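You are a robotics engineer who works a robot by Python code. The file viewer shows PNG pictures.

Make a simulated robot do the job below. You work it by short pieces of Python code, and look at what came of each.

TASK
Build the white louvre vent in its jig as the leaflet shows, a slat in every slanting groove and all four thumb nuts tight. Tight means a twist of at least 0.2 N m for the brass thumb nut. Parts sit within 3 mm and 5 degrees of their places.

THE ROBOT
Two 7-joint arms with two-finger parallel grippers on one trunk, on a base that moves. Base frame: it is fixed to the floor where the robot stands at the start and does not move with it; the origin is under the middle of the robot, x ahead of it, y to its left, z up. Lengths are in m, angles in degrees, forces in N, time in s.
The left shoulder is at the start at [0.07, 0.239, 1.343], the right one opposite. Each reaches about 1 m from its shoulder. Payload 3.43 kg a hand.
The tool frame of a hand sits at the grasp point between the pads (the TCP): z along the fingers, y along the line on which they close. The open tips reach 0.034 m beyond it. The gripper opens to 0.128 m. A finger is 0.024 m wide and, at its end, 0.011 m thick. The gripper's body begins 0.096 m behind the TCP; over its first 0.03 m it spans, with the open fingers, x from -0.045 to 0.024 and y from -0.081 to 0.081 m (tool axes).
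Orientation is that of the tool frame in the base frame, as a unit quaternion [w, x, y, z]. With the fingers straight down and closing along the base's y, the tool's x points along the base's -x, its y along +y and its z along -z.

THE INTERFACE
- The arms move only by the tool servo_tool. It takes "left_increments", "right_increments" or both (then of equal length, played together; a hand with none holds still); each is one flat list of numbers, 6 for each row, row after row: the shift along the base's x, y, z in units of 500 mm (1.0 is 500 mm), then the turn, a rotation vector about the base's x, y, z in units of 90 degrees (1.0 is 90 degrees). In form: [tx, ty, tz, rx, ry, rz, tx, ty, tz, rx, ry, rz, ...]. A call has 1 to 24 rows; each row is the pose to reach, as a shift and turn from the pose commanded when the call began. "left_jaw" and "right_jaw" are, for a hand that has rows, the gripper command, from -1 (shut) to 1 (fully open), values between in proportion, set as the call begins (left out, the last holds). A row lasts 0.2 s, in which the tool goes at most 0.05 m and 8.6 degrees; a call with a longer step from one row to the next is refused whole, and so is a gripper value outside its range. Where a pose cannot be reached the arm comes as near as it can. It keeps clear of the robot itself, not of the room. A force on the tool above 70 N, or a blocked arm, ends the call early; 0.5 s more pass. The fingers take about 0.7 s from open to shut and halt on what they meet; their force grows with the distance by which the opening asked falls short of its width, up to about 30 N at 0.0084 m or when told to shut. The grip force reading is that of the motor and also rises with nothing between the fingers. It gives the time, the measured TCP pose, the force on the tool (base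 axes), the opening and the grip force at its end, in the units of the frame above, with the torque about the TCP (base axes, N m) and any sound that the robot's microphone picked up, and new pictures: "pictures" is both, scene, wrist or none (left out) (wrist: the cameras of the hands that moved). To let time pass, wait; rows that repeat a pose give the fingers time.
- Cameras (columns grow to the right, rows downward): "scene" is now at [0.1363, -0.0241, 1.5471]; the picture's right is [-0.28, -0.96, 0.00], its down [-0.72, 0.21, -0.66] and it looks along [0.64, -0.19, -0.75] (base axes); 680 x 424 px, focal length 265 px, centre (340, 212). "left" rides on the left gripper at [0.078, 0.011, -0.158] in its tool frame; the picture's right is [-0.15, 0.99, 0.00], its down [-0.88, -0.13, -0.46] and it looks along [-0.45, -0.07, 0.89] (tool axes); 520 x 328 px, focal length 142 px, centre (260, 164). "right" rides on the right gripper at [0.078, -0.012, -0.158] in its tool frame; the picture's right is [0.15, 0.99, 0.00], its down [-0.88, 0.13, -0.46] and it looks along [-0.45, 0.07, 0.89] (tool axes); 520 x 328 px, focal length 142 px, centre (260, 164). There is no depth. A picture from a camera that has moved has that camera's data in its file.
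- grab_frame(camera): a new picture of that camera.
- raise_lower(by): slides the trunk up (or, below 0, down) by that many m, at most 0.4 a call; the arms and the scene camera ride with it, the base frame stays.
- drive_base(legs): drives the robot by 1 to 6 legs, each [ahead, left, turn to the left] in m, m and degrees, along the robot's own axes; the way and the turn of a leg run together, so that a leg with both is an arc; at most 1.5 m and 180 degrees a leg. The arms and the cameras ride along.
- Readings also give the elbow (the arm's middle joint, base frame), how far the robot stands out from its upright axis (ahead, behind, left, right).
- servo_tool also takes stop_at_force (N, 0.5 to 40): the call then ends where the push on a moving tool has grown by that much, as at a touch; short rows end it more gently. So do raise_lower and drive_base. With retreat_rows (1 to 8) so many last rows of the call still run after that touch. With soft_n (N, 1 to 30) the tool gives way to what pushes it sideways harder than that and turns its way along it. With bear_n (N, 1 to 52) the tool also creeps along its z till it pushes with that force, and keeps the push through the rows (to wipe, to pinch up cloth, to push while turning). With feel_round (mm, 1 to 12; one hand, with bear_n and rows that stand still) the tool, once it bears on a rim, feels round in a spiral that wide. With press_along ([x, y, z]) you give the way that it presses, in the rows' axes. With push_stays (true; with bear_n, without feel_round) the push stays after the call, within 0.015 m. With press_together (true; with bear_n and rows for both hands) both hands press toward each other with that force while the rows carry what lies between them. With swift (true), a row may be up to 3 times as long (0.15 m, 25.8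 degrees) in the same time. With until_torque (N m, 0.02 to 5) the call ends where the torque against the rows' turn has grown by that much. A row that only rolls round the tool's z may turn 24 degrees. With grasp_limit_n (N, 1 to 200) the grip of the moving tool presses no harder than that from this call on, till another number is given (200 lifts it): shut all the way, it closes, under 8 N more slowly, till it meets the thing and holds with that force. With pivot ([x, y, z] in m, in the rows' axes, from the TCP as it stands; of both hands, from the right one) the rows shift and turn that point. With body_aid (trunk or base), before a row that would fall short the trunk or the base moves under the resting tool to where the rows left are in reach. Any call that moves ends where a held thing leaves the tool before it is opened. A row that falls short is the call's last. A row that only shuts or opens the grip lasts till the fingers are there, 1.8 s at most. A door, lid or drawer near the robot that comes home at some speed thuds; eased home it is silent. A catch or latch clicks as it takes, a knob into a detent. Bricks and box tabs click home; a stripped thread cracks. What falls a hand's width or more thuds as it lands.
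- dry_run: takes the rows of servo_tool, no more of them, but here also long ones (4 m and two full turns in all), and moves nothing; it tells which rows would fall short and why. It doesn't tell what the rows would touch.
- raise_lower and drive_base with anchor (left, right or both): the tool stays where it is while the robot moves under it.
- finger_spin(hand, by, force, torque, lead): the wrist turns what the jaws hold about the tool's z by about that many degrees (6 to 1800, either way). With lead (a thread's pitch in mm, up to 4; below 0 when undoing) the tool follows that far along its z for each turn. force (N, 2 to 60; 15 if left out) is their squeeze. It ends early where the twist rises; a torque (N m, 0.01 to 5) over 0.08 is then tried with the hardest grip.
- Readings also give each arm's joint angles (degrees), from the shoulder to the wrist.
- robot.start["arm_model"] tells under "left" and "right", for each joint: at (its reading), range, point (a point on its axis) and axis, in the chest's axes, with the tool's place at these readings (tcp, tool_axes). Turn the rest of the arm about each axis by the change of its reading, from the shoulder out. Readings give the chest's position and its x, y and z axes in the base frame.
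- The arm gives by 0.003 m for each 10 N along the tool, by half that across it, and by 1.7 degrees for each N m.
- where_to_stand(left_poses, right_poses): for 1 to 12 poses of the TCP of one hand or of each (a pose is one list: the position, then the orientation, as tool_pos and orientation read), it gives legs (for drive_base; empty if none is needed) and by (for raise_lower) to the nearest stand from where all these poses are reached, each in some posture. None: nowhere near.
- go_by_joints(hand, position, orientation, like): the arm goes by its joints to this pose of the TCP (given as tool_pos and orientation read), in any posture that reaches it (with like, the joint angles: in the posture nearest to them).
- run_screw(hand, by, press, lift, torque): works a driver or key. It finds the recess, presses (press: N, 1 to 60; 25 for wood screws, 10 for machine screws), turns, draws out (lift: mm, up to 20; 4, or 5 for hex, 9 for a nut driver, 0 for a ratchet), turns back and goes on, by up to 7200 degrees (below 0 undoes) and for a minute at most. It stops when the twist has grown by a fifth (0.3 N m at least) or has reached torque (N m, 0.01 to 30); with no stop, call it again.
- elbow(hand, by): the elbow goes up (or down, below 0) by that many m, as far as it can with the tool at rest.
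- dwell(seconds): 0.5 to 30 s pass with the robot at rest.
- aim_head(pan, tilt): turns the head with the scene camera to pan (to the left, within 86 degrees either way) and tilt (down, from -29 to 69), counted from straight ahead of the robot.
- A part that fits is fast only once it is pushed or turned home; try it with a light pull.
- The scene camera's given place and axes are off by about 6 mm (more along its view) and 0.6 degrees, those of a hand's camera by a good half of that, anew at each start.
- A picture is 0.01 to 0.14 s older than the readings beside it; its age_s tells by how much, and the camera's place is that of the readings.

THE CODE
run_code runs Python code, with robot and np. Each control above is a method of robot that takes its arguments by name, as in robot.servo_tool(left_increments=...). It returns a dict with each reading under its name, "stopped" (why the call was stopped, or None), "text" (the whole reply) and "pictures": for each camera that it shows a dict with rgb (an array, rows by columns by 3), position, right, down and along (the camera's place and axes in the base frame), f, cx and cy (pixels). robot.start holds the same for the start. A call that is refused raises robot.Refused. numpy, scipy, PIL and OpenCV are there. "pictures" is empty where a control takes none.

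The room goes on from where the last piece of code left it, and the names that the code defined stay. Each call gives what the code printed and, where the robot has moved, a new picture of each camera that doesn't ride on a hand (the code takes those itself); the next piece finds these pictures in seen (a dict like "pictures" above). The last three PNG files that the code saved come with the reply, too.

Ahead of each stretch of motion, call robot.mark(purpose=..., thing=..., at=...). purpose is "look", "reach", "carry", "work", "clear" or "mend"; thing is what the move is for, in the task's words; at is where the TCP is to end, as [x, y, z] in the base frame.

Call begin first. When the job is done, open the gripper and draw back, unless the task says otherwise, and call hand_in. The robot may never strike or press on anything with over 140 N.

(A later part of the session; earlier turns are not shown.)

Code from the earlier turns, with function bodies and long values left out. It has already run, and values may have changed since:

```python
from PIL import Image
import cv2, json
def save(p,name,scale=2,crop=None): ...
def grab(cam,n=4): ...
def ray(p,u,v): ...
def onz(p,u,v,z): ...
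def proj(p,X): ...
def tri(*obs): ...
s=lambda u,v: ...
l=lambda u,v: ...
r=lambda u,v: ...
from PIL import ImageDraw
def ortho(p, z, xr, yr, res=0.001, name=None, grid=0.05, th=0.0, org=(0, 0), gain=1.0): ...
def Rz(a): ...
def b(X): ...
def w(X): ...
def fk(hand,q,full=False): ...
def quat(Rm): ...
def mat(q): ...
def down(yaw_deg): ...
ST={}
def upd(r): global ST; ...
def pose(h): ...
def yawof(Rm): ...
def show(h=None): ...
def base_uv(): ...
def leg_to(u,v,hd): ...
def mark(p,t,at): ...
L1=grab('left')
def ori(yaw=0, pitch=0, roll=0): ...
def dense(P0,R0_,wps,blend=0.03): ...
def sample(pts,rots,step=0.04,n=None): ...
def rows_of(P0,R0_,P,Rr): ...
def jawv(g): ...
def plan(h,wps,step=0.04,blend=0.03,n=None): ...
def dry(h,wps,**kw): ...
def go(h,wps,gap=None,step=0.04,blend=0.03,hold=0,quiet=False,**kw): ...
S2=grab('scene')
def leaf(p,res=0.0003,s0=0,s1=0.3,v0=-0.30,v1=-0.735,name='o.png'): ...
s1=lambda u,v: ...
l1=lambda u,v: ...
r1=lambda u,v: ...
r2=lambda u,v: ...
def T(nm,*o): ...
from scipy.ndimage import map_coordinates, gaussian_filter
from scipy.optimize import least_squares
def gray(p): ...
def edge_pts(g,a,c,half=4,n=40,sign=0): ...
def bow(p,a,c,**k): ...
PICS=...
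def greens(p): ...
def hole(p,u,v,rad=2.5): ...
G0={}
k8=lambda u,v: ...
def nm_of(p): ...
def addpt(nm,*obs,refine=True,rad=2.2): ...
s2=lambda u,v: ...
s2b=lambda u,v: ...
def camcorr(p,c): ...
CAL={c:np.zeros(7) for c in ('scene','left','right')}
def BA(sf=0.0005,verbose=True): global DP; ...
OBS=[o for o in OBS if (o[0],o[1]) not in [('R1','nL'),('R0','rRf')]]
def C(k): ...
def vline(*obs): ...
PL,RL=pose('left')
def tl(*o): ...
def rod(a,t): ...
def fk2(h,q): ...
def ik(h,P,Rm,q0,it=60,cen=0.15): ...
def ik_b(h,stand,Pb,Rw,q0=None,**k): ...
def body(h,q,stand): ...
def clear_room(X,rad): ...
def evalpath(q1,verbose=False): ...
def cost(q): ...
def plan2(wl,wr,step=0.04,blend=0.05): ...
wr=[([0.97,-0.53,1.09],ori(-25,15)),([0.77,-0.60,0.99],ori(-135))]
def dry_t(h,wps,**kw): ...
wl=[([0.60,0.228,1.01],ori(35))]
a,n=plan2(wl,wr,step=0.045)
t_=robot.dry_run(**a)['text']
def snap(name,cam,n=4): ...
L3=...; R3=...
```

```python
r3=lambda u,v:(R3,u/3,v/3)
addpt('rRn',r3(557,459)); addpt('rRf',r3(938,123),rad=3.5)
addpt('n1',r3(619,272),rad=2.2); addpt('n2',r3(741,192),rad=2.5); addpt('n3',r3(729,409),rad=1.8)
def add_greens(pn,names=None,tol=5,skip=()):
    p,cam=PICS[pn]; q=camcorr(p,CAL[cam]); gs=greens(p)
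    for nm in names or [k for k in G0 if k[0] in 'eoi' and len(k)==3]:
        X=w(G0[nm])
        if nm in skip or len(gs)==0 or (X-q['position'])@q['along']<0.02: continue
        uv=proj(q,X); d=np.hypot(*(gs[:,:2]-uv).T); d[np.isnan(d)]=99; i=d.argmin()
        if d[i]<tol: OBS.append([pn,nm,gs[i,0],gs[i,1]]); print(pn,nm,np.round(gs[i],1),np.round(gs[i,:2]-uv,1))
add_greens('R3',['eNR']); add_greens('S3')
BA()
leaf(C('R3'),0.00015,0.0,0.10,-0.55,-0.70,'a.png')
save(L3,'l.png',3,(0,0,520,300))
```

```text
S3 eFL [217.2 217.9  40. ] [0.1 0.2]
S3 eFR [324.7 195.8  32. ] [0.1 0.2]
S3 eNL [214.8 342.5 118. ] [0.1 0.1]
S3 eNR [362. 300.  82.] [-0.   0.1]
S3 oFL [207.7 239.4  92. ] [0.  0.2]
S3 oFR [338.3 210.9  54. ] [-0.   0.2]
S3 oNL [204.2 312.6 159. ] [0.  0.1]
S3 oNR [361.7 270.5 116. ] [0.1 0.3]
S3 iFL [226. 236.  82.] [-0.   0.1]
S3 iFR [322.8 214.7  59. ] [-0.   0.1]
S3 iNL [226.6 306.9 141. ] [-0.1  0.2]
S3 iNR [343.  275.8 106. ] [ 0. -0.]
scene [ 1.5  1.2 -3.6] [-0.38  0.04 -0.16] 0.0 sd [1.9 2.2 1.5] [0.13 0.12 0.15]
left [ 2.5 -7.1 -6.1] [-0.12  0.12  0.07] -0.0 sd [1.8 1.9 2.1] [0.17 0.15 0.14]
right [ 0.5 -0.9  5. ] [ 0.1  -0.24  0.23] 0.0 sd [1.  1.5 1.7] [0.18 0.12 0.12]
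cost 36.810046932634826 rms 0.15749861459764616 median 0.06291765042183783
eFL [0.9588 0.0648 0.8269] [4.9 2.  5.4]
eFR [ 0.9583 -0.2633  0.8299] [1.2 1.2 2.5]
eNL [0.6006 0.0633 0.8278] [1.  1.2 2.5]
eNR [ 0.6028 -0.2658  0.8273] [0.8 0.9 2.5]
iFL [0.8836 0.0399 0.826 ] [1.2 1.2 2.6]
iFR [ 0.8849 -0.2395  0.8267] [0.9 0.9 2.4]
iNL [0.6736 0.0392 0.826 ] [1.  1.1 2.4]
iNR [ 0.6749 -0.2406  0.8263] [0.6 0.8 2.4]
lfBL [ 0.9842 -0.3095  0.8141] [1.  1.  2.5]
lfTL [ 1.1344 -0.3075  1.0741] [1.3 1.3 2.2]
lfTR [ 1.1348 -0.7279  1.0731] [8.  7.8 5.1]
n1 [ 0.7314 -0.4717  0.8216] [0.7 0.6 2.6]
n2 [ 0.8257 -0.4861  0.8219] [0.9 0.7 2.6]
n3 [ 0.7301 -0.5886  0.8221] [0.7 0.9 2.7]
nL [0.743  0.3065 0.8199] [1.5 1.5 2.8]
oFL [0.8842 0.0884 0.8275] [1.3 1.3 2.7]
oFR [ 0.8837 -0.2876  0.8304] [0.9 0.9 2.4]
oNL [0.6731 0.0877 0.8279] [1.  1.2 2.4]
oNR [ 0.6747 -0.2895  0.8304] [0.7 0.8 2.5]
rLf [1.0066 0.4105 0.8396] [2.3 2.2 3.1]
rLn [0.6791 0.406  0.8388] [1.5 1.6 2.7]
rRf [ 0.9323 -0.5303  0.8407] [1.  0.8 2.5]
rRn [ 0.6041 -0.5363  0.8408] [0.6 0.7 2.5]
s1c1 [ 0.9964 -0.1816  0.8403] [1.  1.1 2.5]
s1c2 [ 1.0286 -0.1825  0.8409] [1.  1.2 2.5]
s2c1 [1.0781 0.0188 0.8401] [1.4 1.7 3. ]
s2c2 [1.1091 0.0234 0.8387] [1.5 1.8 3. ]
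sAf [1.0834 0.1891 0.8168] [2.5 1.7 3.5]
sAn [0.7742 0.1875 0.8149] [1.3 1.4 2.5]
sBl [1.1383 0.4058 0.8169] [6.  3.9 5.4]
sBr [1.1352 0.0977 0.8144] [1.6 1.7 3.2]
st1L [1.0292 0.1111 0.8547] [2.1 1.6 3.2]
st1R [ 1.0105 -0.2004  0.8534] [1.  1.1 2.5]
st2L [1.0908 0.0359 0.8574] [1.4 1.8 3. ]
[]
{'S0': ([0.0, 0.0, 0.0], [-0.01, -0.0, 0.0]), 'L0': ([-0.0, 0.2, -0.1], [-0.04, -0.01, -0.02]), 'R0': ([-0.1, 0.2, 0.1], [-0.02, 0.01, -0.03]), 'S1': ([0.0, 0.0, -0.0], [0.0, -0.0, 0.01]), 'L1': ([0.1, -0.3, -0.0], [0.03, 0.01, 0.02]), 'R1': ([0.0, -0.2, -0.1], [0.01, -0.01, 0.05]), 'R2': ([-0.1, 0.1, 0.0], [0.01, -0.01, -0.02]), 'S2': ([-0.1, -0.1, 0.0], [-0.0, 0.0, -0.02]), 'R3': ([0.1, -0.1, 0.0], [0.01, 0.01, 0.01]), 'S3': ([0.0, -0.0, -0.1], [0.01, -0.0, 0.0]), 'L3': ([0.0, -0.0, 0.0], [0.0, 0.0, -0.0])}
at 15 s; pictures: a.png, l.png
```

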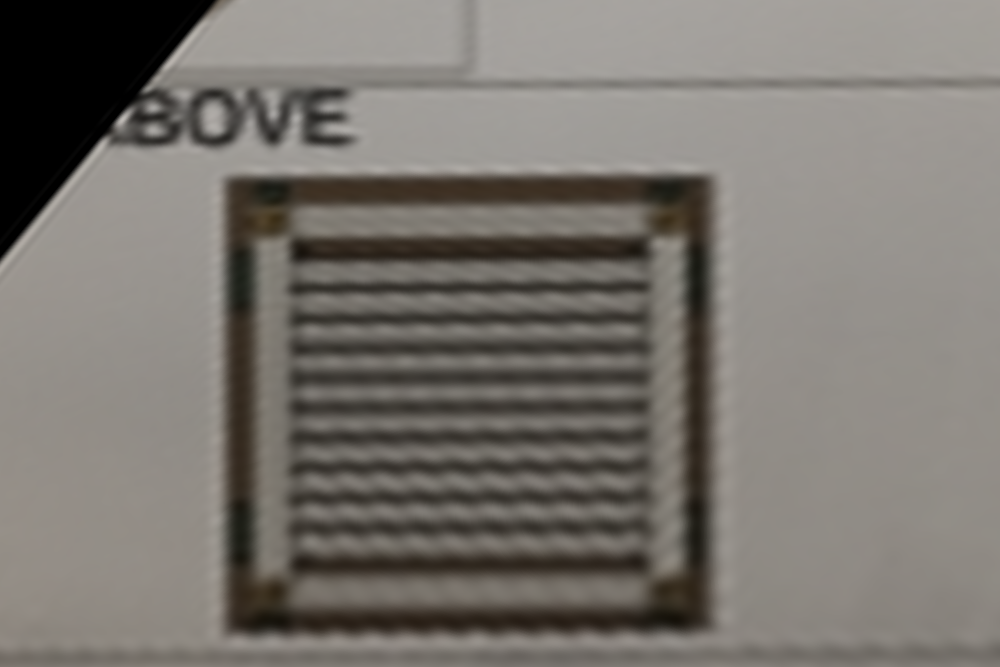

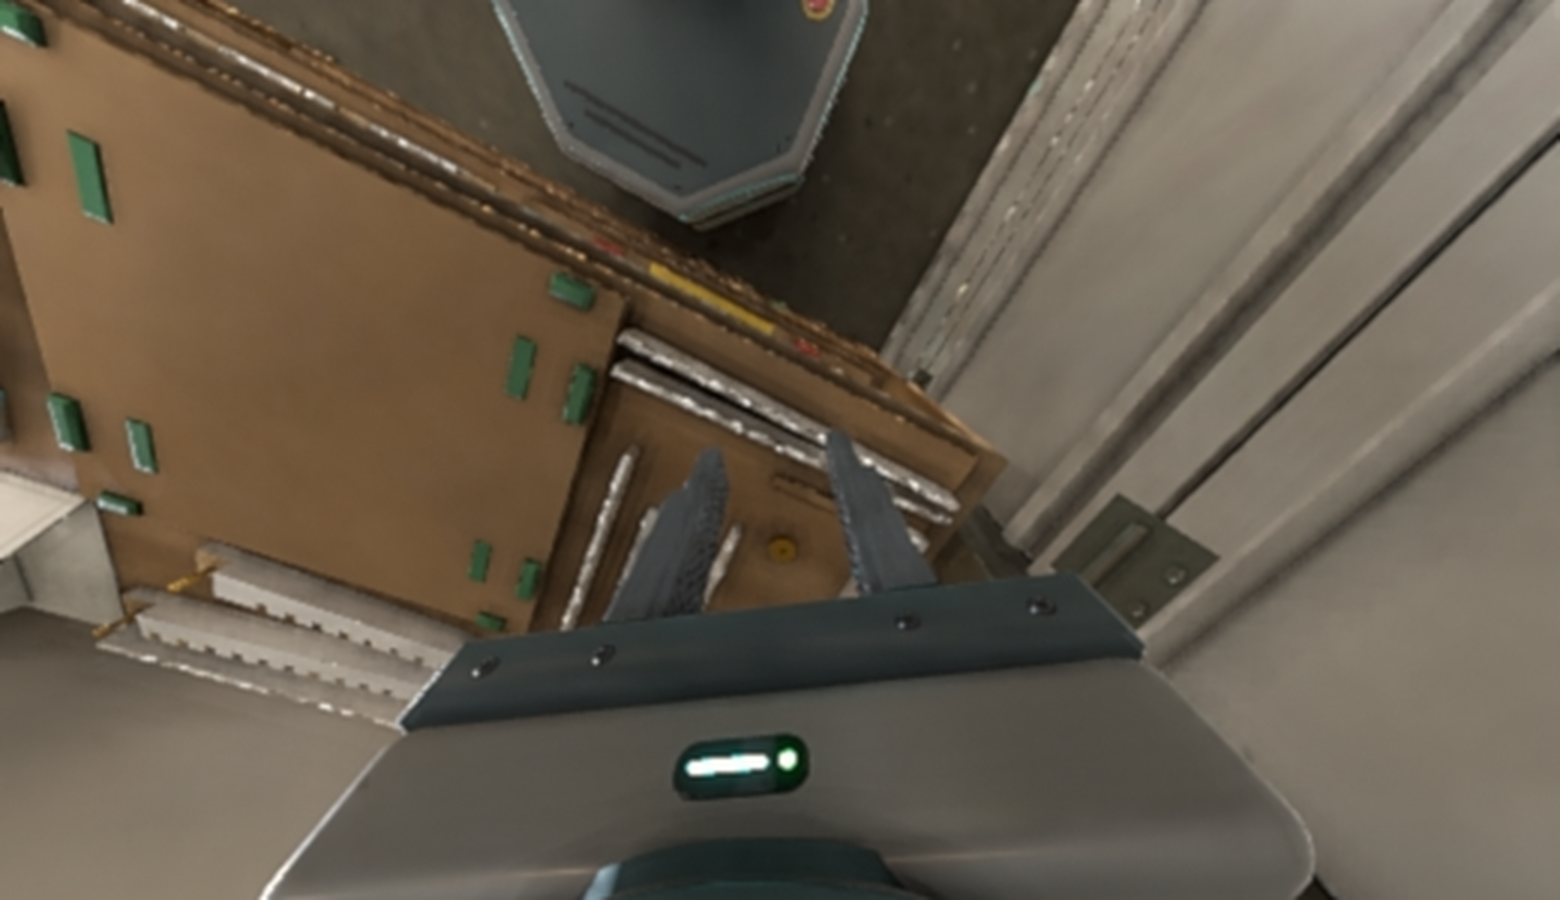

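```python
add_greens('L3',skip=('oNR','eNR'),tol=3)
mark('reach','stile',[0.96,-0.125,0.99])
lg=leg_to(0.246,-0.155,45); print(lg)
r_=upd(robot.drive_base(legs=[lg])); print(r_['stopped'],base_uv()); show()
r_=upd(robot.aim_head(pan=-42,tilt=55))
R4=snap('R4','right'); S4=grab('scene')
save(R4,'r.png',3,(0,0,520,300))
```

```text
L3 eFL [163.2 207.5  30. ] [-1.3  0.3]
L3 eFR [ 39.9 167.8  37. ] [-0.1 -0.4]
L3 eNL [190.6  96.9  98. ] [-0.6 -0.2]
L3 oFL [176.1 193.4  68. ] [-0.5  0.1]
L3 oFR [ 22.4 140.5 144. ] [ 0.  -0.5]
L3 oNL [193.3 131.6 123. ] [-0.6  0.2]
L3 iFL [159.9 187.2  57. ] [-0.5  0.1]
L3 iFR [ 47.3 148.4  86. ] [-0.3 -0.4]
L3 iNL [173.6 122.4 120. ] [-0.4 -0. ]
L3 iNR [ 29.7  59.1 230. ] [-0.2 -0.2]
[-0.010829185514649599, -0.03517242381986185, 45.1]
None (np.float64(0.24496161274482628), np.float64(-0.15889093203028842), np.float64(44.6))
left uvz [0.2579 0.3456 1.0122] ypr [79.35  0.25 -0.07] F [-0.8 -1.2 -0.5] M [-0.    0.03  0.  ] gap 0.0504 gf 0.1 q [140.0, -12.9, 143.4, 144.1, 78.5, 32.1, 114.3] elb [0.39 0.22 1.53] stop None
right uvz [ 0.9617 -0.1256  0.9893] ypr [-90.15   0.18   0.31] F [-0.   0.3 -0.4] M [ 0.02 -0.01  0.03] gap 0.0504 gf 0.0 q [92.4, 73.1, -92.5, 106.5, -89.3, 89.3, -11.7] elb [ 0.86 -0.45  1.23] stop None
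at 19 s; pictures: scene, r.png
```

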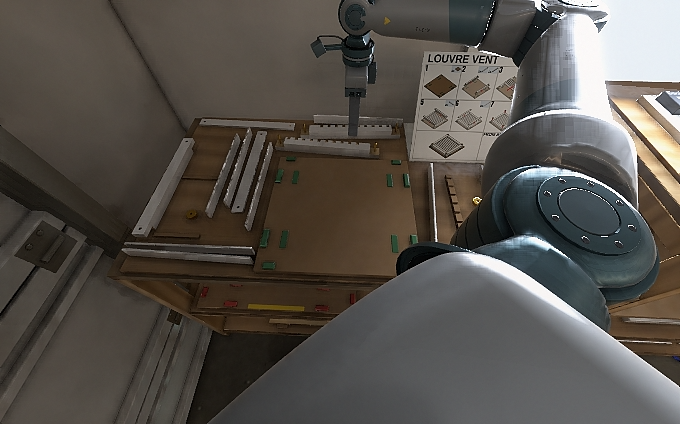

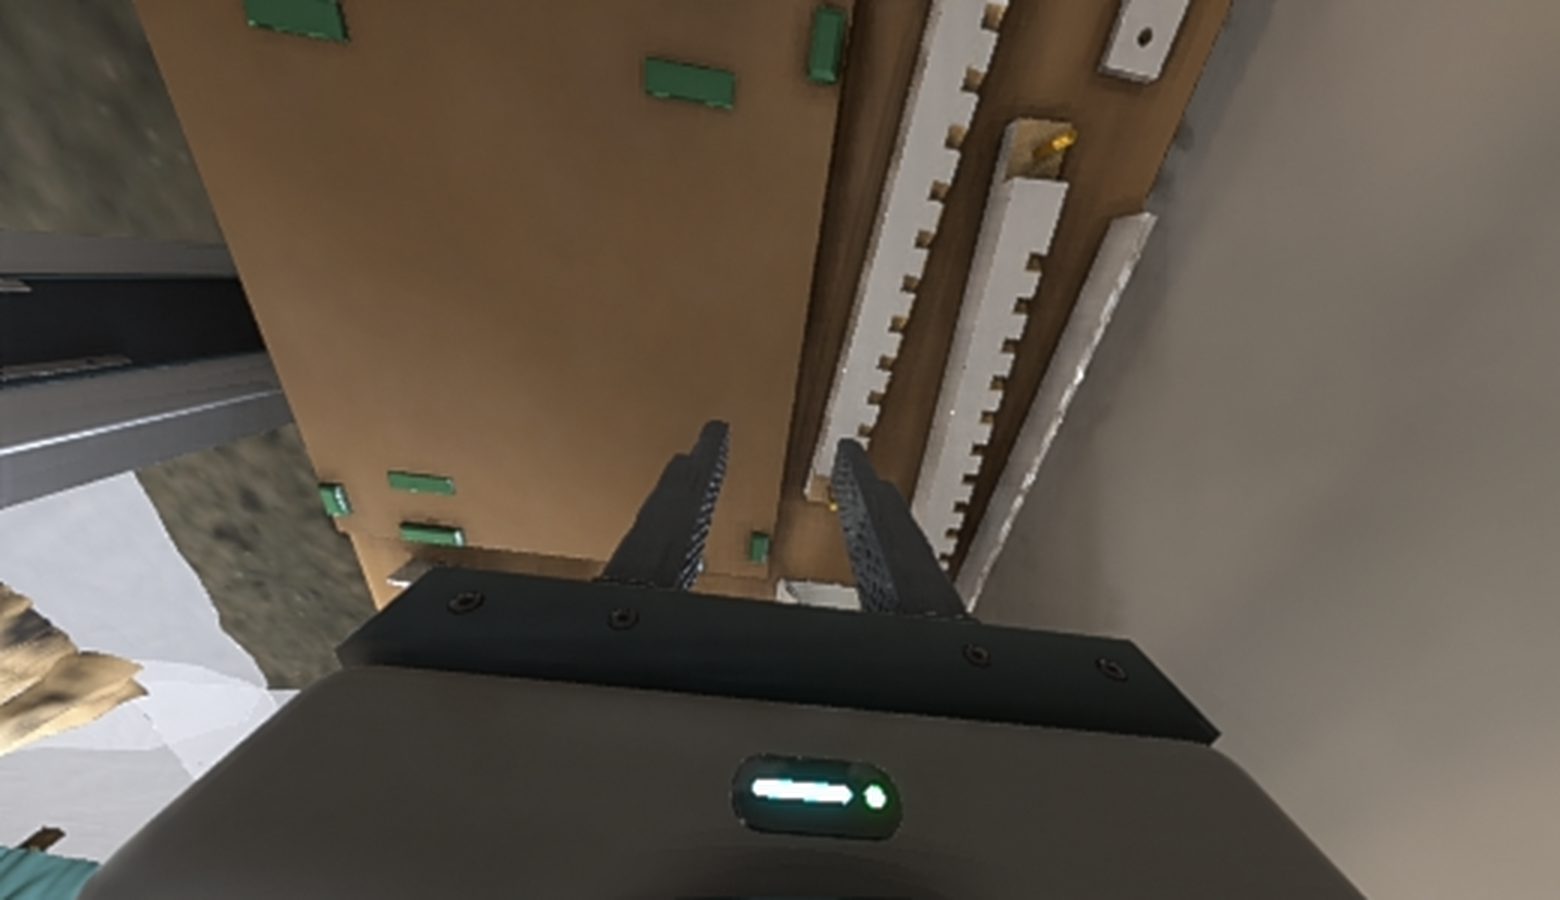

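```python
PICS['S4']=(S4,'scene')
r4=lambda u,v:(R4,u/3,v/3)
add_greens('R4',skip=('iNL','oFR','eNR')); add_greens('S4',skip=('eNR','oNR'))
addpt('sBr',r4(1145,37),rad=3.5); addpt('st2L',r4(1068,137),refine=False); addpt('s2c1',r4(1012,178),refine=False); addpt('s2c2',r4(1068,183),refine=False); addpt('s1c1',r4(811,474),refine=False)
for nm in ['rLn','rLf','sAn','sAf','sBl','sBr','nL']:
    uv=proj(camcorr(S4,CAL['scene']),w(G0[nm])); u2,v2=hole(S4,*uv,2.0); print(nm,np.round(uv,1),np.round([u2-uv[0],v2-uv[1]],1)); OBS.append(['S4',nm,u2,v2])
save(np.clip(R4['rgb']*3,0,255),'a.png',8,(145,188,220,220)); save(np.clip(R4['rgb']*3,0,255),'b.png',8,(312,205,387,237))
Image.fromarray(np.vstack([np.array(Image.open('a.png')),np.array(Image.open('b.png'))])).resize((1200,1024)).save('a.png')
save(np.clip(R4['rgb']*1.5,0,255),'b.png',8,(220,0,410,205))
save(np.clip(S4['rgb']*1.6,0,255),'c.png',5,(110,100,430,290))
```

```text
R4 eFL [275.4  15.3 230. ] [-0.2 -0.9]
R4 eFR [253.  182.5  46. ] [ 0.6 -0.1]
R4 oNR [143.5 178.6  99. ] [-0.   0.4]
R4 iFL [229.8  27.7 357. ] [ 0.7 -0.3]
R4 iNR [140.3 161.2 107. ] [-0.   0.4]
S4 eFL [291.  158.9  32. ] [-0.3  0.1]
S4 eFR [396.2 162.2  30. ] [-0.1  0.1]
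S4 eNL [268.7 265.8  82. ] [-0.   0.2]
S4 oFL [279.3 175.9  70. ] [-0.2 -0.1]
S4 oFR [406.4 180.7  58. ] [0.  0.1]
S4 oNL [264.7 238.5 117. ] [-0.2  0.2]
S4 iFL [295.5 177.3  64. ] [-0.2  0. ]
S4 iFR [389.6 180.5  61. ] [-0.1  0. ]
S4 iNL [284.  239.5 100. ] [-0.1  0.1]
S4 iNR [394.8 244.  106. ] [-0.1  0.1]
rLn [140.4 228.5] [-0.2  0.2]
rLf [186.8 141.4] [-0.   0.1]
sAn [238.2 207.1] [-0. -0.]
sAf [261.4 133.9] [-0.2  0.5]
sBl [204.8 121.7] [ 0.1 -0.2]
sBr [290.2 125.7] [ 0.2 -0.1]
nL [191.5 213.5] [-0.4  0.3]
at 19 s; pictures: a.png, b.png, c.png
```

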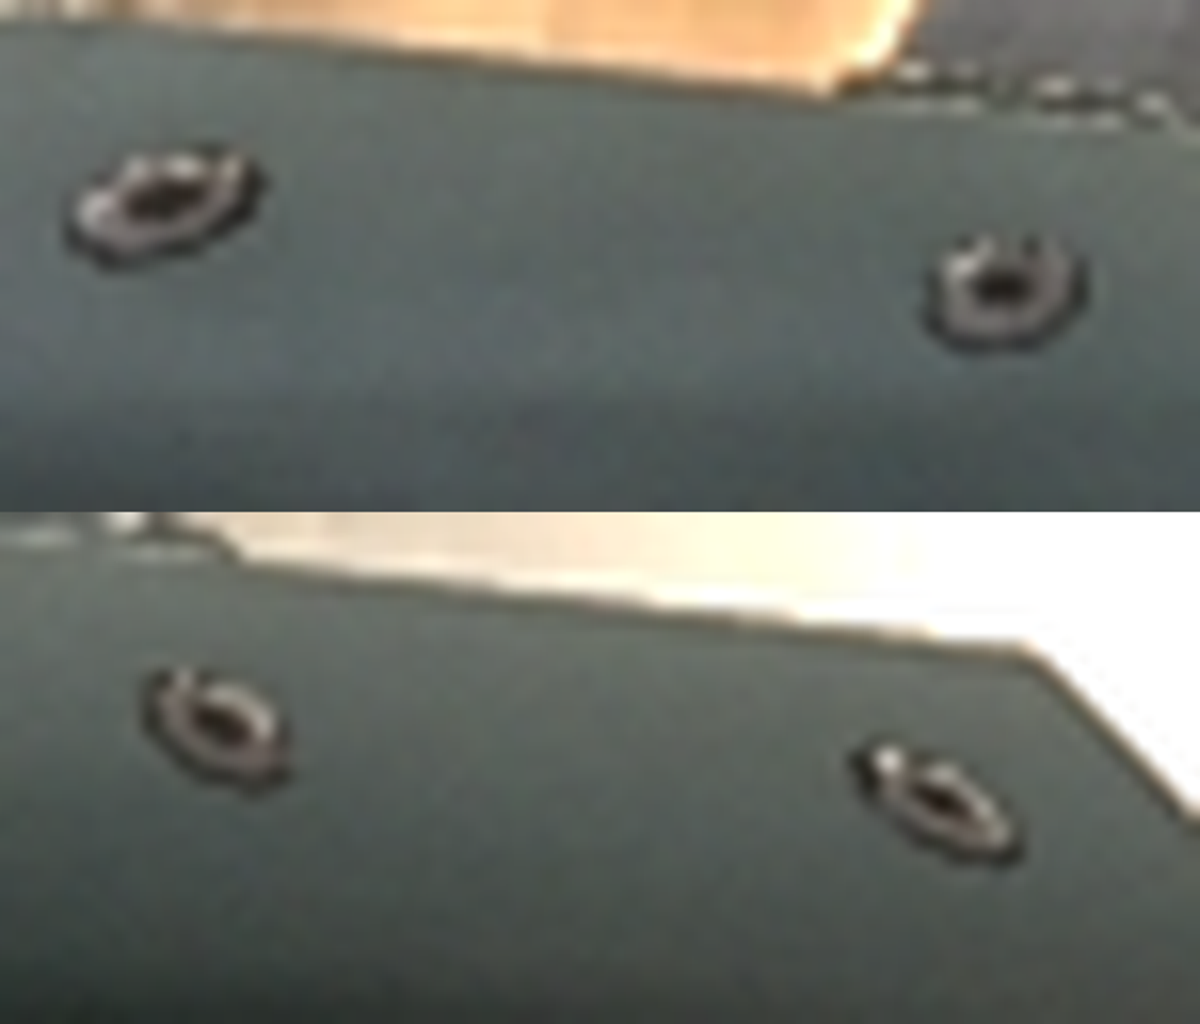

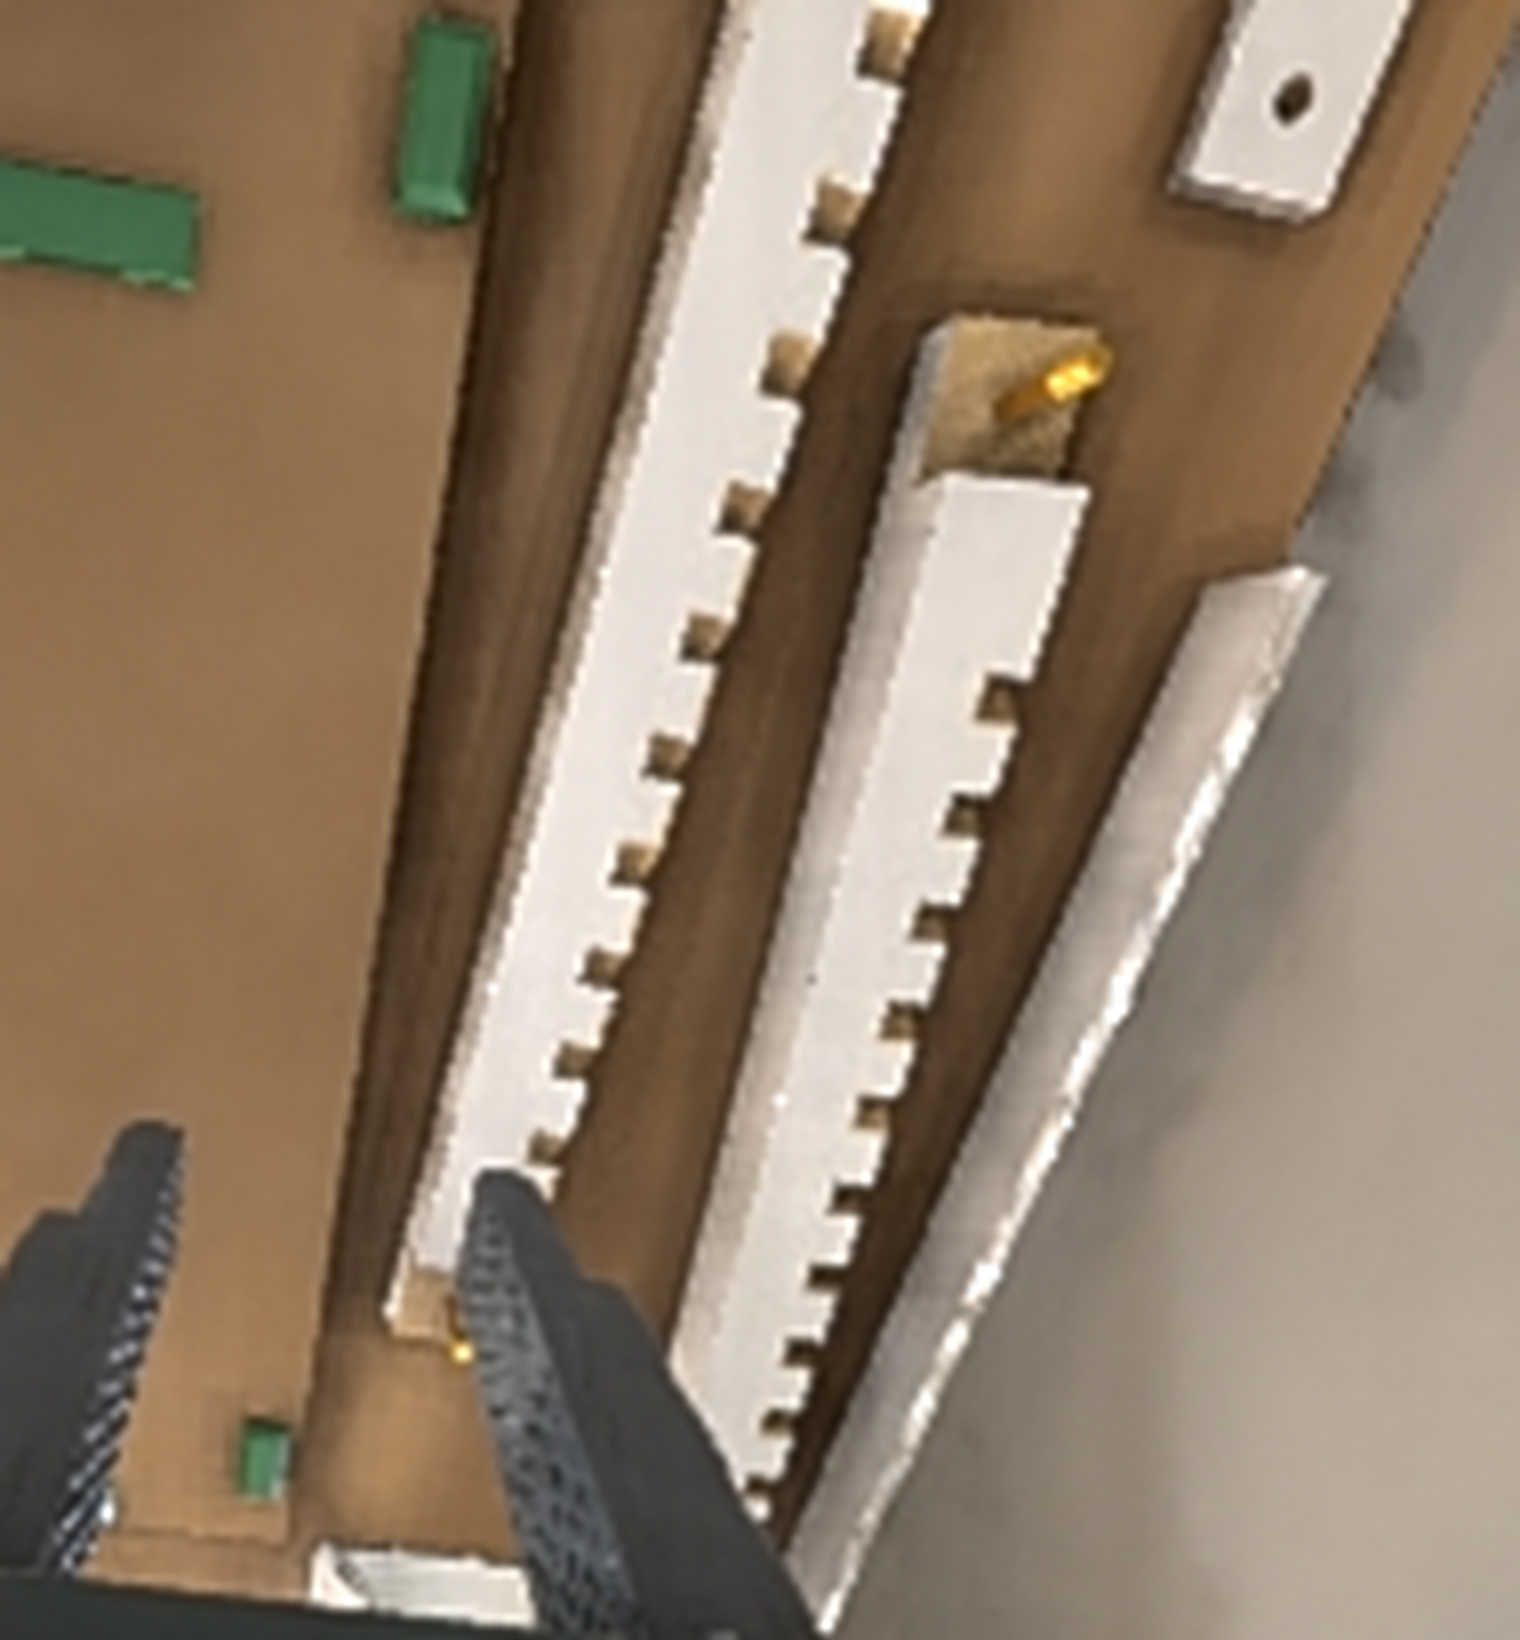

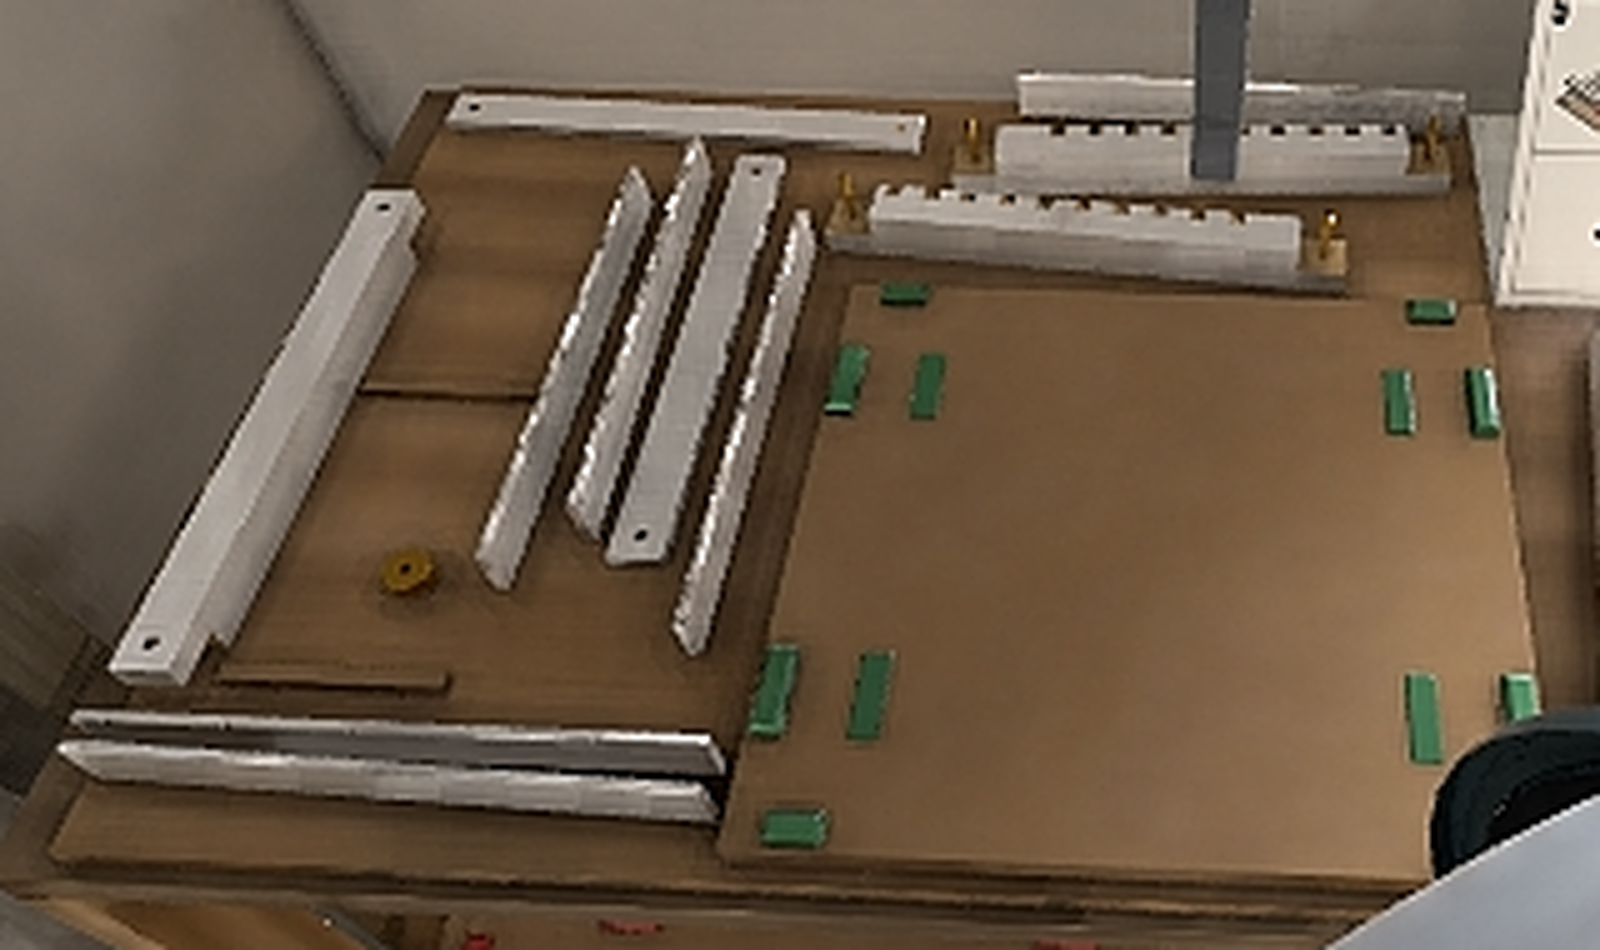

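```python
PR4,RR4=pose('right')
SCR=[('R4','right',PR4,RR4,[(155.44,200.5),(207.69,205.94),(325.56,218.13),(370.63,223.0)]),
     ('L1','left',PL,RL,[hole(L1,u/3,v/3,1.8) for u,v in [(485,665),(601,653),(907,621),(1041,605)]]),
     ('S2','scene',PL,RL,[hole(S2,u/4,v/4,1.5) for u,v in [(351,673),(289,680),(129,706),(62,716)]])]
print(SCR[1][4],SCR[2][4])
SP=np.array([0.024,0.029,0.053,-0.1026]); ZP={}
def BA(sf=0.0005,verbose=True):
    global SP,DP
    cnt={}
    for o in OBS: cnt[o[1]]=cnt.get(o[1],0)+1
    names=sorted(n for n in cnt if cnt[n]>1); ob=[o for o in OBS if o[1] in names]; pn=[k for k in PICS if any(o[0]==k for o in ob)]; cams=list(CAL); m=25+6*len(pn)
    x0=np.concatenate([CAL[c] for c in cams]+[SP,np.zeros(6*len(pn))]+[G0[n] for n in names])
    idx={k:[i for i,o in enumerate(ob) if o[0]==k] for k in pn}; pi=np.array([names.index(o[1]) for o in ob]); UV=np.array([o[2:4] for o in ob],float)
    SG=np.array([0.45 if o[1][0] in 'eoi' and PICS[o[0]][1]!='scene' else 0.25 for o in ob])[:,None]
    def f(x,raw=False):
        Cc=x[:21].reshape(3,7); sp=x[21:25]; D=x[25:m].reshape(-1,6); Xb=x[m:].reshape(-1,3); X=w(Xb); res=np.zeros((len(ob),2))
        for j,k in enumerate(pn):
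            p,cam=PICS[k]; q=camcorr(p,Cc[cams.index(cam)]+np.append(D[j],0)); res[idx[k]]=proj(q,X[pi[idx[k]]])-UV[idx[k]]
        sx=np.array([[sp[0],-sp[2],sp[3]],[sp[0],-sp[1],sp[3]],[sp[0],sp[1],sp[3]],[sp[0],sp[2],sp[3]]]); ex=[]
        for k,cam,P,Rm,uv in SCR: ex.append((proj(camcorr(PICS[k][0],Cc[cams.index(cam)]),P+sx@Rm.T)-np.array(uv)).ravel()/0.4)
        if raw: return res,ex
        e=res/SG; nr=np.linalg.norm(e,axis=1,keepdims=True); e=e/np.sqrt(np.sqrt(1+(nr/2)**2))
        sg=np.array([[.006,.006,.009,.01,.01,.01,sf],[.004,.004,.005,.007,.007,.007,sf],[.004,.004,.005,.007,.007,.007,sf]])
        zp=[(Xb[names.index(n),2]-z)/s_ for n,(z,s_) in ZP.items() if n in names]
        return np.concatenate([e.ravel(),(Cc/sg).ravel(),(D/np.array([.0004]*3+[.001]*3)).ravel(),[(sp[0]-0.024)/0.001],zp]+ex)
    so=least_squares(f,x0,x_scale=0.001,max_nfev=30); x=so.x; cov=np.linalg.inv(so.jac.T@so.jac); sd=np.sqrt(np.diag(cov))
    for i,c in enumerate(cams):
        CAL[c]=x[7*i:7*i+7]; print(c,np.round(CAL[c][:3]*1000,1),np.round(np.degrees(CAL[c][3:6]),2),'sd',np.round(sd[7*i:7*i+3]*1000,1),np.round(np.degrees(sd[7*i+3:7*i+6]),2))
    SP=x[21:25]; X=x[m:].reshape(-1,3); res,ex=f(x,True); print('cost',round(so.cost,1),'rms',np.sqrt((res**2).mean()).round(3),'SP',SP,np.round(np.array(ex)*0.4,1).tolist())
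    for n,P,s_ in zip(names,X,sd[m:].reshape(-1,3)):
        G0[n]=P
        if verbose: print(n,P,np.round(s_*1000,1))
    print([(o[0],o[1],np.round(e,1).tolist()) for o,e in zip(ob,res) if np.hypot(*e)>0.7])
    DP=dict(zip(pn,x[25:m].reshape(-1,6)))
BA()
```

```text
[(np.float64(162.3917167977788), np.float64(222.0768162887552)), (np.float64(201.22842998585574), np.float64(218.1006600660066)), (np.float64(302.7802231866088), np.float64(206.83787972721635)), (np.float64(347.56394640682095), np.float64(201.55785627283805))] [(np.float64(87.51059322033898), np.float64(167.79766949152543)), (np.float64(72.15336225596529), np.float64(170.3479392624729)), (np.float64(32.347457627118644), np.float64(176.34745762711864)), (np.float64(15.605587932807678), np.float64(178.80613644154954))]
scene [ 2.2 -0.1 -3.7] [-0.34  0.03 -0.12] sd [1.1 1.5 1.2] [0.09 0.07 0.06]
left [ 1.  -5.1 -7.2] [-0.07  0.1   0.09] sd [0.2 0.9 1.3] [0.1  0.07 0.07]
right [0.8 1.  3.5] [ 0.17 -0.3   0.29] sd [0.2 0.9 1.3] [0.09 0.06 0.06]
cost 74.2 rms 0.211 SP [ 0.0244  0.0293  0.0534 -0.1044] [[0.1, -0.1, -0.0, -0.1, 0.0, 0.2, 0.1, 0.1], [-0.1, -0.0, 0.0, -0.3, -0.0, -0.1, -0.2, 0.3], [0.3, 0.1, -0.1, -0.0, 0.0, 0.1, -0.1, 0.2]]
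eFL [0.9583 0.0635 0.8307] [0.9 0.6 1.8]
eFR [ 0.9587 -0.264   0.8319] [0.9 0.7 1.8]
eNL [0.6014 0.0621 0.8306] [0.6 0.5 1.8]
eNR [ 0.6032 -0.266   0.8303] [0.7 0.6 2. ]
iFL [0.8845 0.039  0.8282] [0.7 0.5 1.7]
iFR [ 0.885  -0.24    0.8293] [0.7 0.5 1.7]
iNL [0.6743 0.0382 0.8287] [0.6 0.4 1.7]
iNR [ 0.6755 -0.241   0.829 ] [0.4 0.5 1.7]
lfBL [ 0.9836 -0.3095  0.8172] [0.6 0.6 1.7]
lfTL [ 1.1338 -0.3079  1.0764] [0.9 0.7 1.6]
lfTR [ 1.1334 -0.7273  1.0755] [5.9 5.6 3.7]
n1 [ 0.7315 -0.4718  0.8242] [0.5 0.5 1.7]
n2 [ 0.8258 -0.4864  0.8243] [0.6 0.5 1.7]
n3 [ 0.7301 -0.5886  0.8247] [0.5 0.7 1.7]
nL [0.7438 0.3051 0.8225] [0.8 0.6 1.7]
oFL [0.8845 0.0872 0.8305] [1.  0.5 1.9]
oFR [ 0.8841 -0.2881  0.8327] [0.8 0.6 1.8]
oNL [0.6739 0.0866 0.8306] [0.6 0.5 1.7]
oNR [ 0.675  -0.2898  0.8331] [0.5 0.5 1.8]
rLf [1.0081 0.4095 0.8413] [1.6 1.3 1.8]
rLn [0.68   0.4044 0.8413] [0.8 0.6 1.6]
rRf [ 0.9323 -0.5308  0.843 ] [0.6 0.6 1.8]
rRn [ 0.6042 -0.5361  0.8436] [0.5 0.6 1.7]
s1c1 [ 0.9957 -0.1821  0.8434] [0.5 0.6 1.7]
s1c2 [ 1.0281 -0.1828  0.8439] [0.6 0.7 1.7]
s2c1 [1.0775 0.0181 0.8427] [0.7 0.7 1.9]
s2c2 [1.1084 0.021  0.8429] [0.7 0.7 1.9]
sAf [1.0832 0.1876 0.8193] [1.7 0.8 2.2]
sAn [0.7751 0.1861 0.8176] [0.7 0.5 1.6]
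sBl [1.1397 0.4043 0.8193] [4.8 3.  3.9]
sBr [1.1348 0.0958 0.8182] [0.8 0.8 1.9]
st1L [1.029  0.1099 0.8573] [1.6 0.8 2.2]
st1R [ 1.0099 -0.2007  0.8562] [0.6 0.6 1.7]
st2L [1.0908 0.0355 0.8603] [0.7 0.7 1.9]
[('S2', 'st1R', [0.0, 0.7]), ('S2', 'st1L', [-0.1, 0.9]), ('L3', 'eFL', [0.8, -0.3]), ('R4', 's2c1', [0.9, 0.7]), ('R4', 's1c1', [1.7, 0.0])]
at 19 s; pictures: none, as the robot has not moved
```

```python
import itertools
BODYMASK=np.zeros((328,520),np.uint8)
cv2.fillPoly(BODYMASK,[np.array([(108,216),(141,185),(380,209),(410,244),(480,328),(15,328),(18,300)],np.int32)],1)
def okmask(pn):
    p,cam=PICS[pn]; m=np.ones(p['rgb'].shape[:2],np.uint8)
    if cam=='right':
        m[BODYMASK>0]=0; g=p.get('gap',0.128)/2
        for sg in (-1,1):
            pts=np.array([[x,sg*(g+y),z] for x in(-0.0125,0.0125) for y,z in[(0,0.035),(0.011,0.035),(0.018,0.0),(0.02,-0.09),(0,-0.09)]])
            q=C('R4'); uv=proj(q,PR4+pts@RR4.T); cv2.fillConvexPoly(m,cv2.convexHull(np.round(uv-0.5).astype(np.int32)),0)
        m=cv2.erode(m,np.ones((5,5),np.uint8))
    if cam=='left': m[188:]=0
    m[:2]=0;m[-2:]=0;m[:,:2]=0;m[:,-2:]=0
    return m
R3['gap']=R4['gap']=0.0504
def snap(name,cam,n=4):
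    p=grab(cam,n); PICS[name]=(p,cam)
    if cam!='scene': p['gap']=ST[cam+'_finger_gap']; p['tool']=pose(cam)
    return p
SG3=np.array(list(itertools.product((-1,1),repeat=3)))
EDG=[(i,j) for i in range(8) for j in range(i+1,8) if np.abs(SG3[i]-SG3[j]).sum()==2]
def boxc(c,Rb,dim): return np.asarray(c)+(SG3*np.asarray(dim)/2)@Rb.T
def sil(c,Rb,dim,q):
    o=Rb.T@(b(q['position'])-c); out=[]
    for i,j in EDG:
        ax=[k for k in range(3) if SG3[i,k]==SG3[j,k]]
        vis=[SG3[i,k]*o[k]>dim[k]/2 for k in ax]
        if vis[0]!=vis[1]: out.append((i,j))
    return out
def iswhite(c): return c[...,2]/(c[...,0]+1e-6)
def fitbox(fn,x0,sig,pics,skip=None,half=(3,2,1.5),name=None,chan=2,test=True,scale=5,quiet=False,trim=0.0025):
    x0=np.array(x0,float);x=x0.copy();sig=np.array(sig,float)
    for hf in half:
        M=[]
        for pn in pics:
            q=C(pn); rgb=np.asarray(q['rgb'],float); g=gaussian_filter(rgb[...,chan] if chan is not None else rgb.mean(2),0.5); ok=okmask(pn)
            for bi,(c,Rb,dim) in enumerate(fn(x)):
                K=boxc(c,Rb,dim); cen=proj(q,w(c))
                for i,j in sil(c,Rb,dim,q):
                    if skip and skip(pn,bi,SG3[i],SG3[j]): continue
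                    Ln=np.linalg.norm(K[i]-K[j]); a_,c_=proj(q,w(K[[i,j]])); px=np.linalg.norm(a_-c_)
                    if px<2.5 or px>3000: continue
                    tr=min(0.35,max(trim/Ln,1.2/px)); ts=np.linspace(tr,1-tr,int(np.clip(px/1.5,2,90)))
                    uv=proj(q,w(K[i]+ts[:,None]*(K[j]-K[i]))); t=(c_-a_)/px; nn=np.array([-t[1],t[0]])
                    if (cen-a_)@nn>0: nn=-nn
                    s_=np.arange(-hf-0.5,hf+0.51,0.1)
                    for tt,m in zip(ts,uv):
                        if not(3<m[0]<g.shape[1]-3 and 3<m[1]<g.shape[0]-3) or not ok[int(m[1]),int(m[0])]: continue
                        Q=m+s_[:,None]*nn; pr=cv2.remap(g.astype(np.float32),(Q[:,0]-0.5).astype(np.float32)[None],(Q[:,1]-0.5).astype(np.float32)[None],cv2.INTER_CUBIC)[0]
                        d=(pr[:-10]-pr[10:]); k=d.argmax()
                        if k==0 or k==len(d)-1 or d[k]<6: continue
                        e=m+s_[k+5]*nn
                        if test:
                            po=e+2.2*nn; co=rgb[int(np.clip(po[1],0,g.shape[0]-1)),int(np.clip(po[0],0,g.shape[1]-1))]
                            if iswhite(co)>0.72 and co[2]>45: continue
                        M.append((pn,bi,i,j,tt,e,nn,0.45 if px>25 else 0.3))
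        if not M: print('no edges'); return x
        cams={pn:C(pn) for pn in pics}; PN=np.array([m[0] for m in M]); BI,I,J=[np.array([m[k] for m in M]) for k in(1,2,3)]; TT=np.array([m[4] for m in M])[:,None]; E=np.array([m[5] for m in M]); NN=np.array([m[6] for m in M]); SD=np.array([m[7] for m in M])
        def f(xx,raw=False):
            K=np.array([boxc(*bx) for bx in fn(xx)]); X=w(K[BI,I]*(1-TT)+K[BI,J]*TT); r_=np.zeros(len(M))
            for pn in pics:
                s=PN==pn
                if s.any(): r_[s]=((proj(cams[pn],X[s])-E[s])*NN[s]).sum(1)
            if raw: return r_
            e=r_/SD; e=np.sign(e)*np.sqrt(np.log1p(e*e))
            return np.concatenate([e*0.6,(xx-x0)/sig])
        so=least_squares(f,x,x_scale=np.minimum(sig,0.002)); x=so.x
    sd=np.sqrt(np.diag(np.linalg.inv(so.jac.T@so.jac))); r_=f(x,True)
    if not quiet: print(np.round(x,4),'sd',np.round(sd*1000,2),{pn:(int((PN==pn).sum()),round(float(np.median(np.abs(r_[PN==pn]))),2)) for pn in pics if (PN==pn).any()})
    if name:
        ims=[overlay(pn,fn(x),E[PN==pn],scale) for pn in pics]; sheet(ims,name)
    return x
def overlay(pn,boxes,pts=(),scale=5,gain=1.4,pad=8,crop=None):
    q=C(pn); uv=np.vstack([proj(q,w(boxc(*bx))) for bx in boxes]); H,W=q['rgb'].shape[:2]
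    x0,y0=np.clip(uv.min(0)-pad,0,[W-10,H-10]).astype(int); x1,y1=np.clip(uv.max(0)+pad,10,[W,H]).astype(int)
    if crop: x0,y0,x1,y1=crop
    im=Image.fromarray(np.clip(q['rgb'][y0:y1,x0:x1]*gain,0,255).astype(np.uint8)).resize(((x1-x0)*scale,(y1-y0)*scale),Image.BICUBIC); d=ImageDraw.Draw(im)
    for bx in boxes:
        K=(proj(q,w(boxc(*bx)))-[x0,y0])*scale
        for i,j in EDG: d.line([*K[i],*K[j]],fill=(255,0,0),width=1)
    for e in pts:
        e=(e-[x0,y0])*scale; d.ellipse([e[0]-1,e[1]-1,e[0]+1,e[1]+1],fill=(0,255,255))
    d.text((2,2),pn,fill=(255,255,0)); return im
def sheet(ims,name,Wm=1800):
    x=y=hh=0;pos=[]
    for im in ims:
        if x+im.width>Wm and x>0: x=0;y+=hh+4;hh=0
        pos.append((x,y));x+=im.width+4;hh=max(hh,im.height)
    S=Image.new('RGB',(max(p[0]+i.width for p,i in zip(pos,ims)),y+hh))
    for p,i in zip(pos,ims): S.paste(i,p)
    S.save(name)
# box long axis = local x, yaw in rad from +u
def stand_box(x): return [(np.array([x[0],x[1],x[3]+x[6]/2]),Rz(x[2]),np.array([x[4],x[5],x[6]]))]
skip_st=lambda pn,bi,a,c: (a[0]==c[0] and not(a[2]==1 and c[2]==1))
st1=fitbox(stand_box,[1.0205,-0.044,np.radians(86.5),0.813,0.278,0.032,0.03],[.01,.01,.05,.003,.002,.003,.003],['R4','R2','S4','S3','L1'],skip_st,name='a.png')
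st2=fitbox(stand_box,[1.102,-0.119,np.radians(94),0.813,0.278,0.032,0.03],[.01,.01,.05,.003,.002,.003,.003],['R4','R2','S4','S3'],skip_st,name='b.png')
```

```text
[ 1.0215 -0.0445  1.5038  0.8109  0.2777  0.0321  0.0311] sd [0.14 0.48 1.08 0.39 0.91 0.25 0.73] {'R4': (167, 0.11), 'R2': (110, 0.1), 'S4': (85, 0.1), 'S3': (88, 0.12), 'L1': (36, 0.11)}
[ 1.1011 -0.1183  1.6281  0.8108  0.2775  0.0315  0.0326] sd [0.25 0.4  1.67 0.64 0.82 0.47 0.78] {'R4': (153, 0.1), 'R2': (128, 0.1), 'S4': (51, 0.18), 'S3': (51, 0.11)}
at 19 s; pictures: a.png, b.png
```

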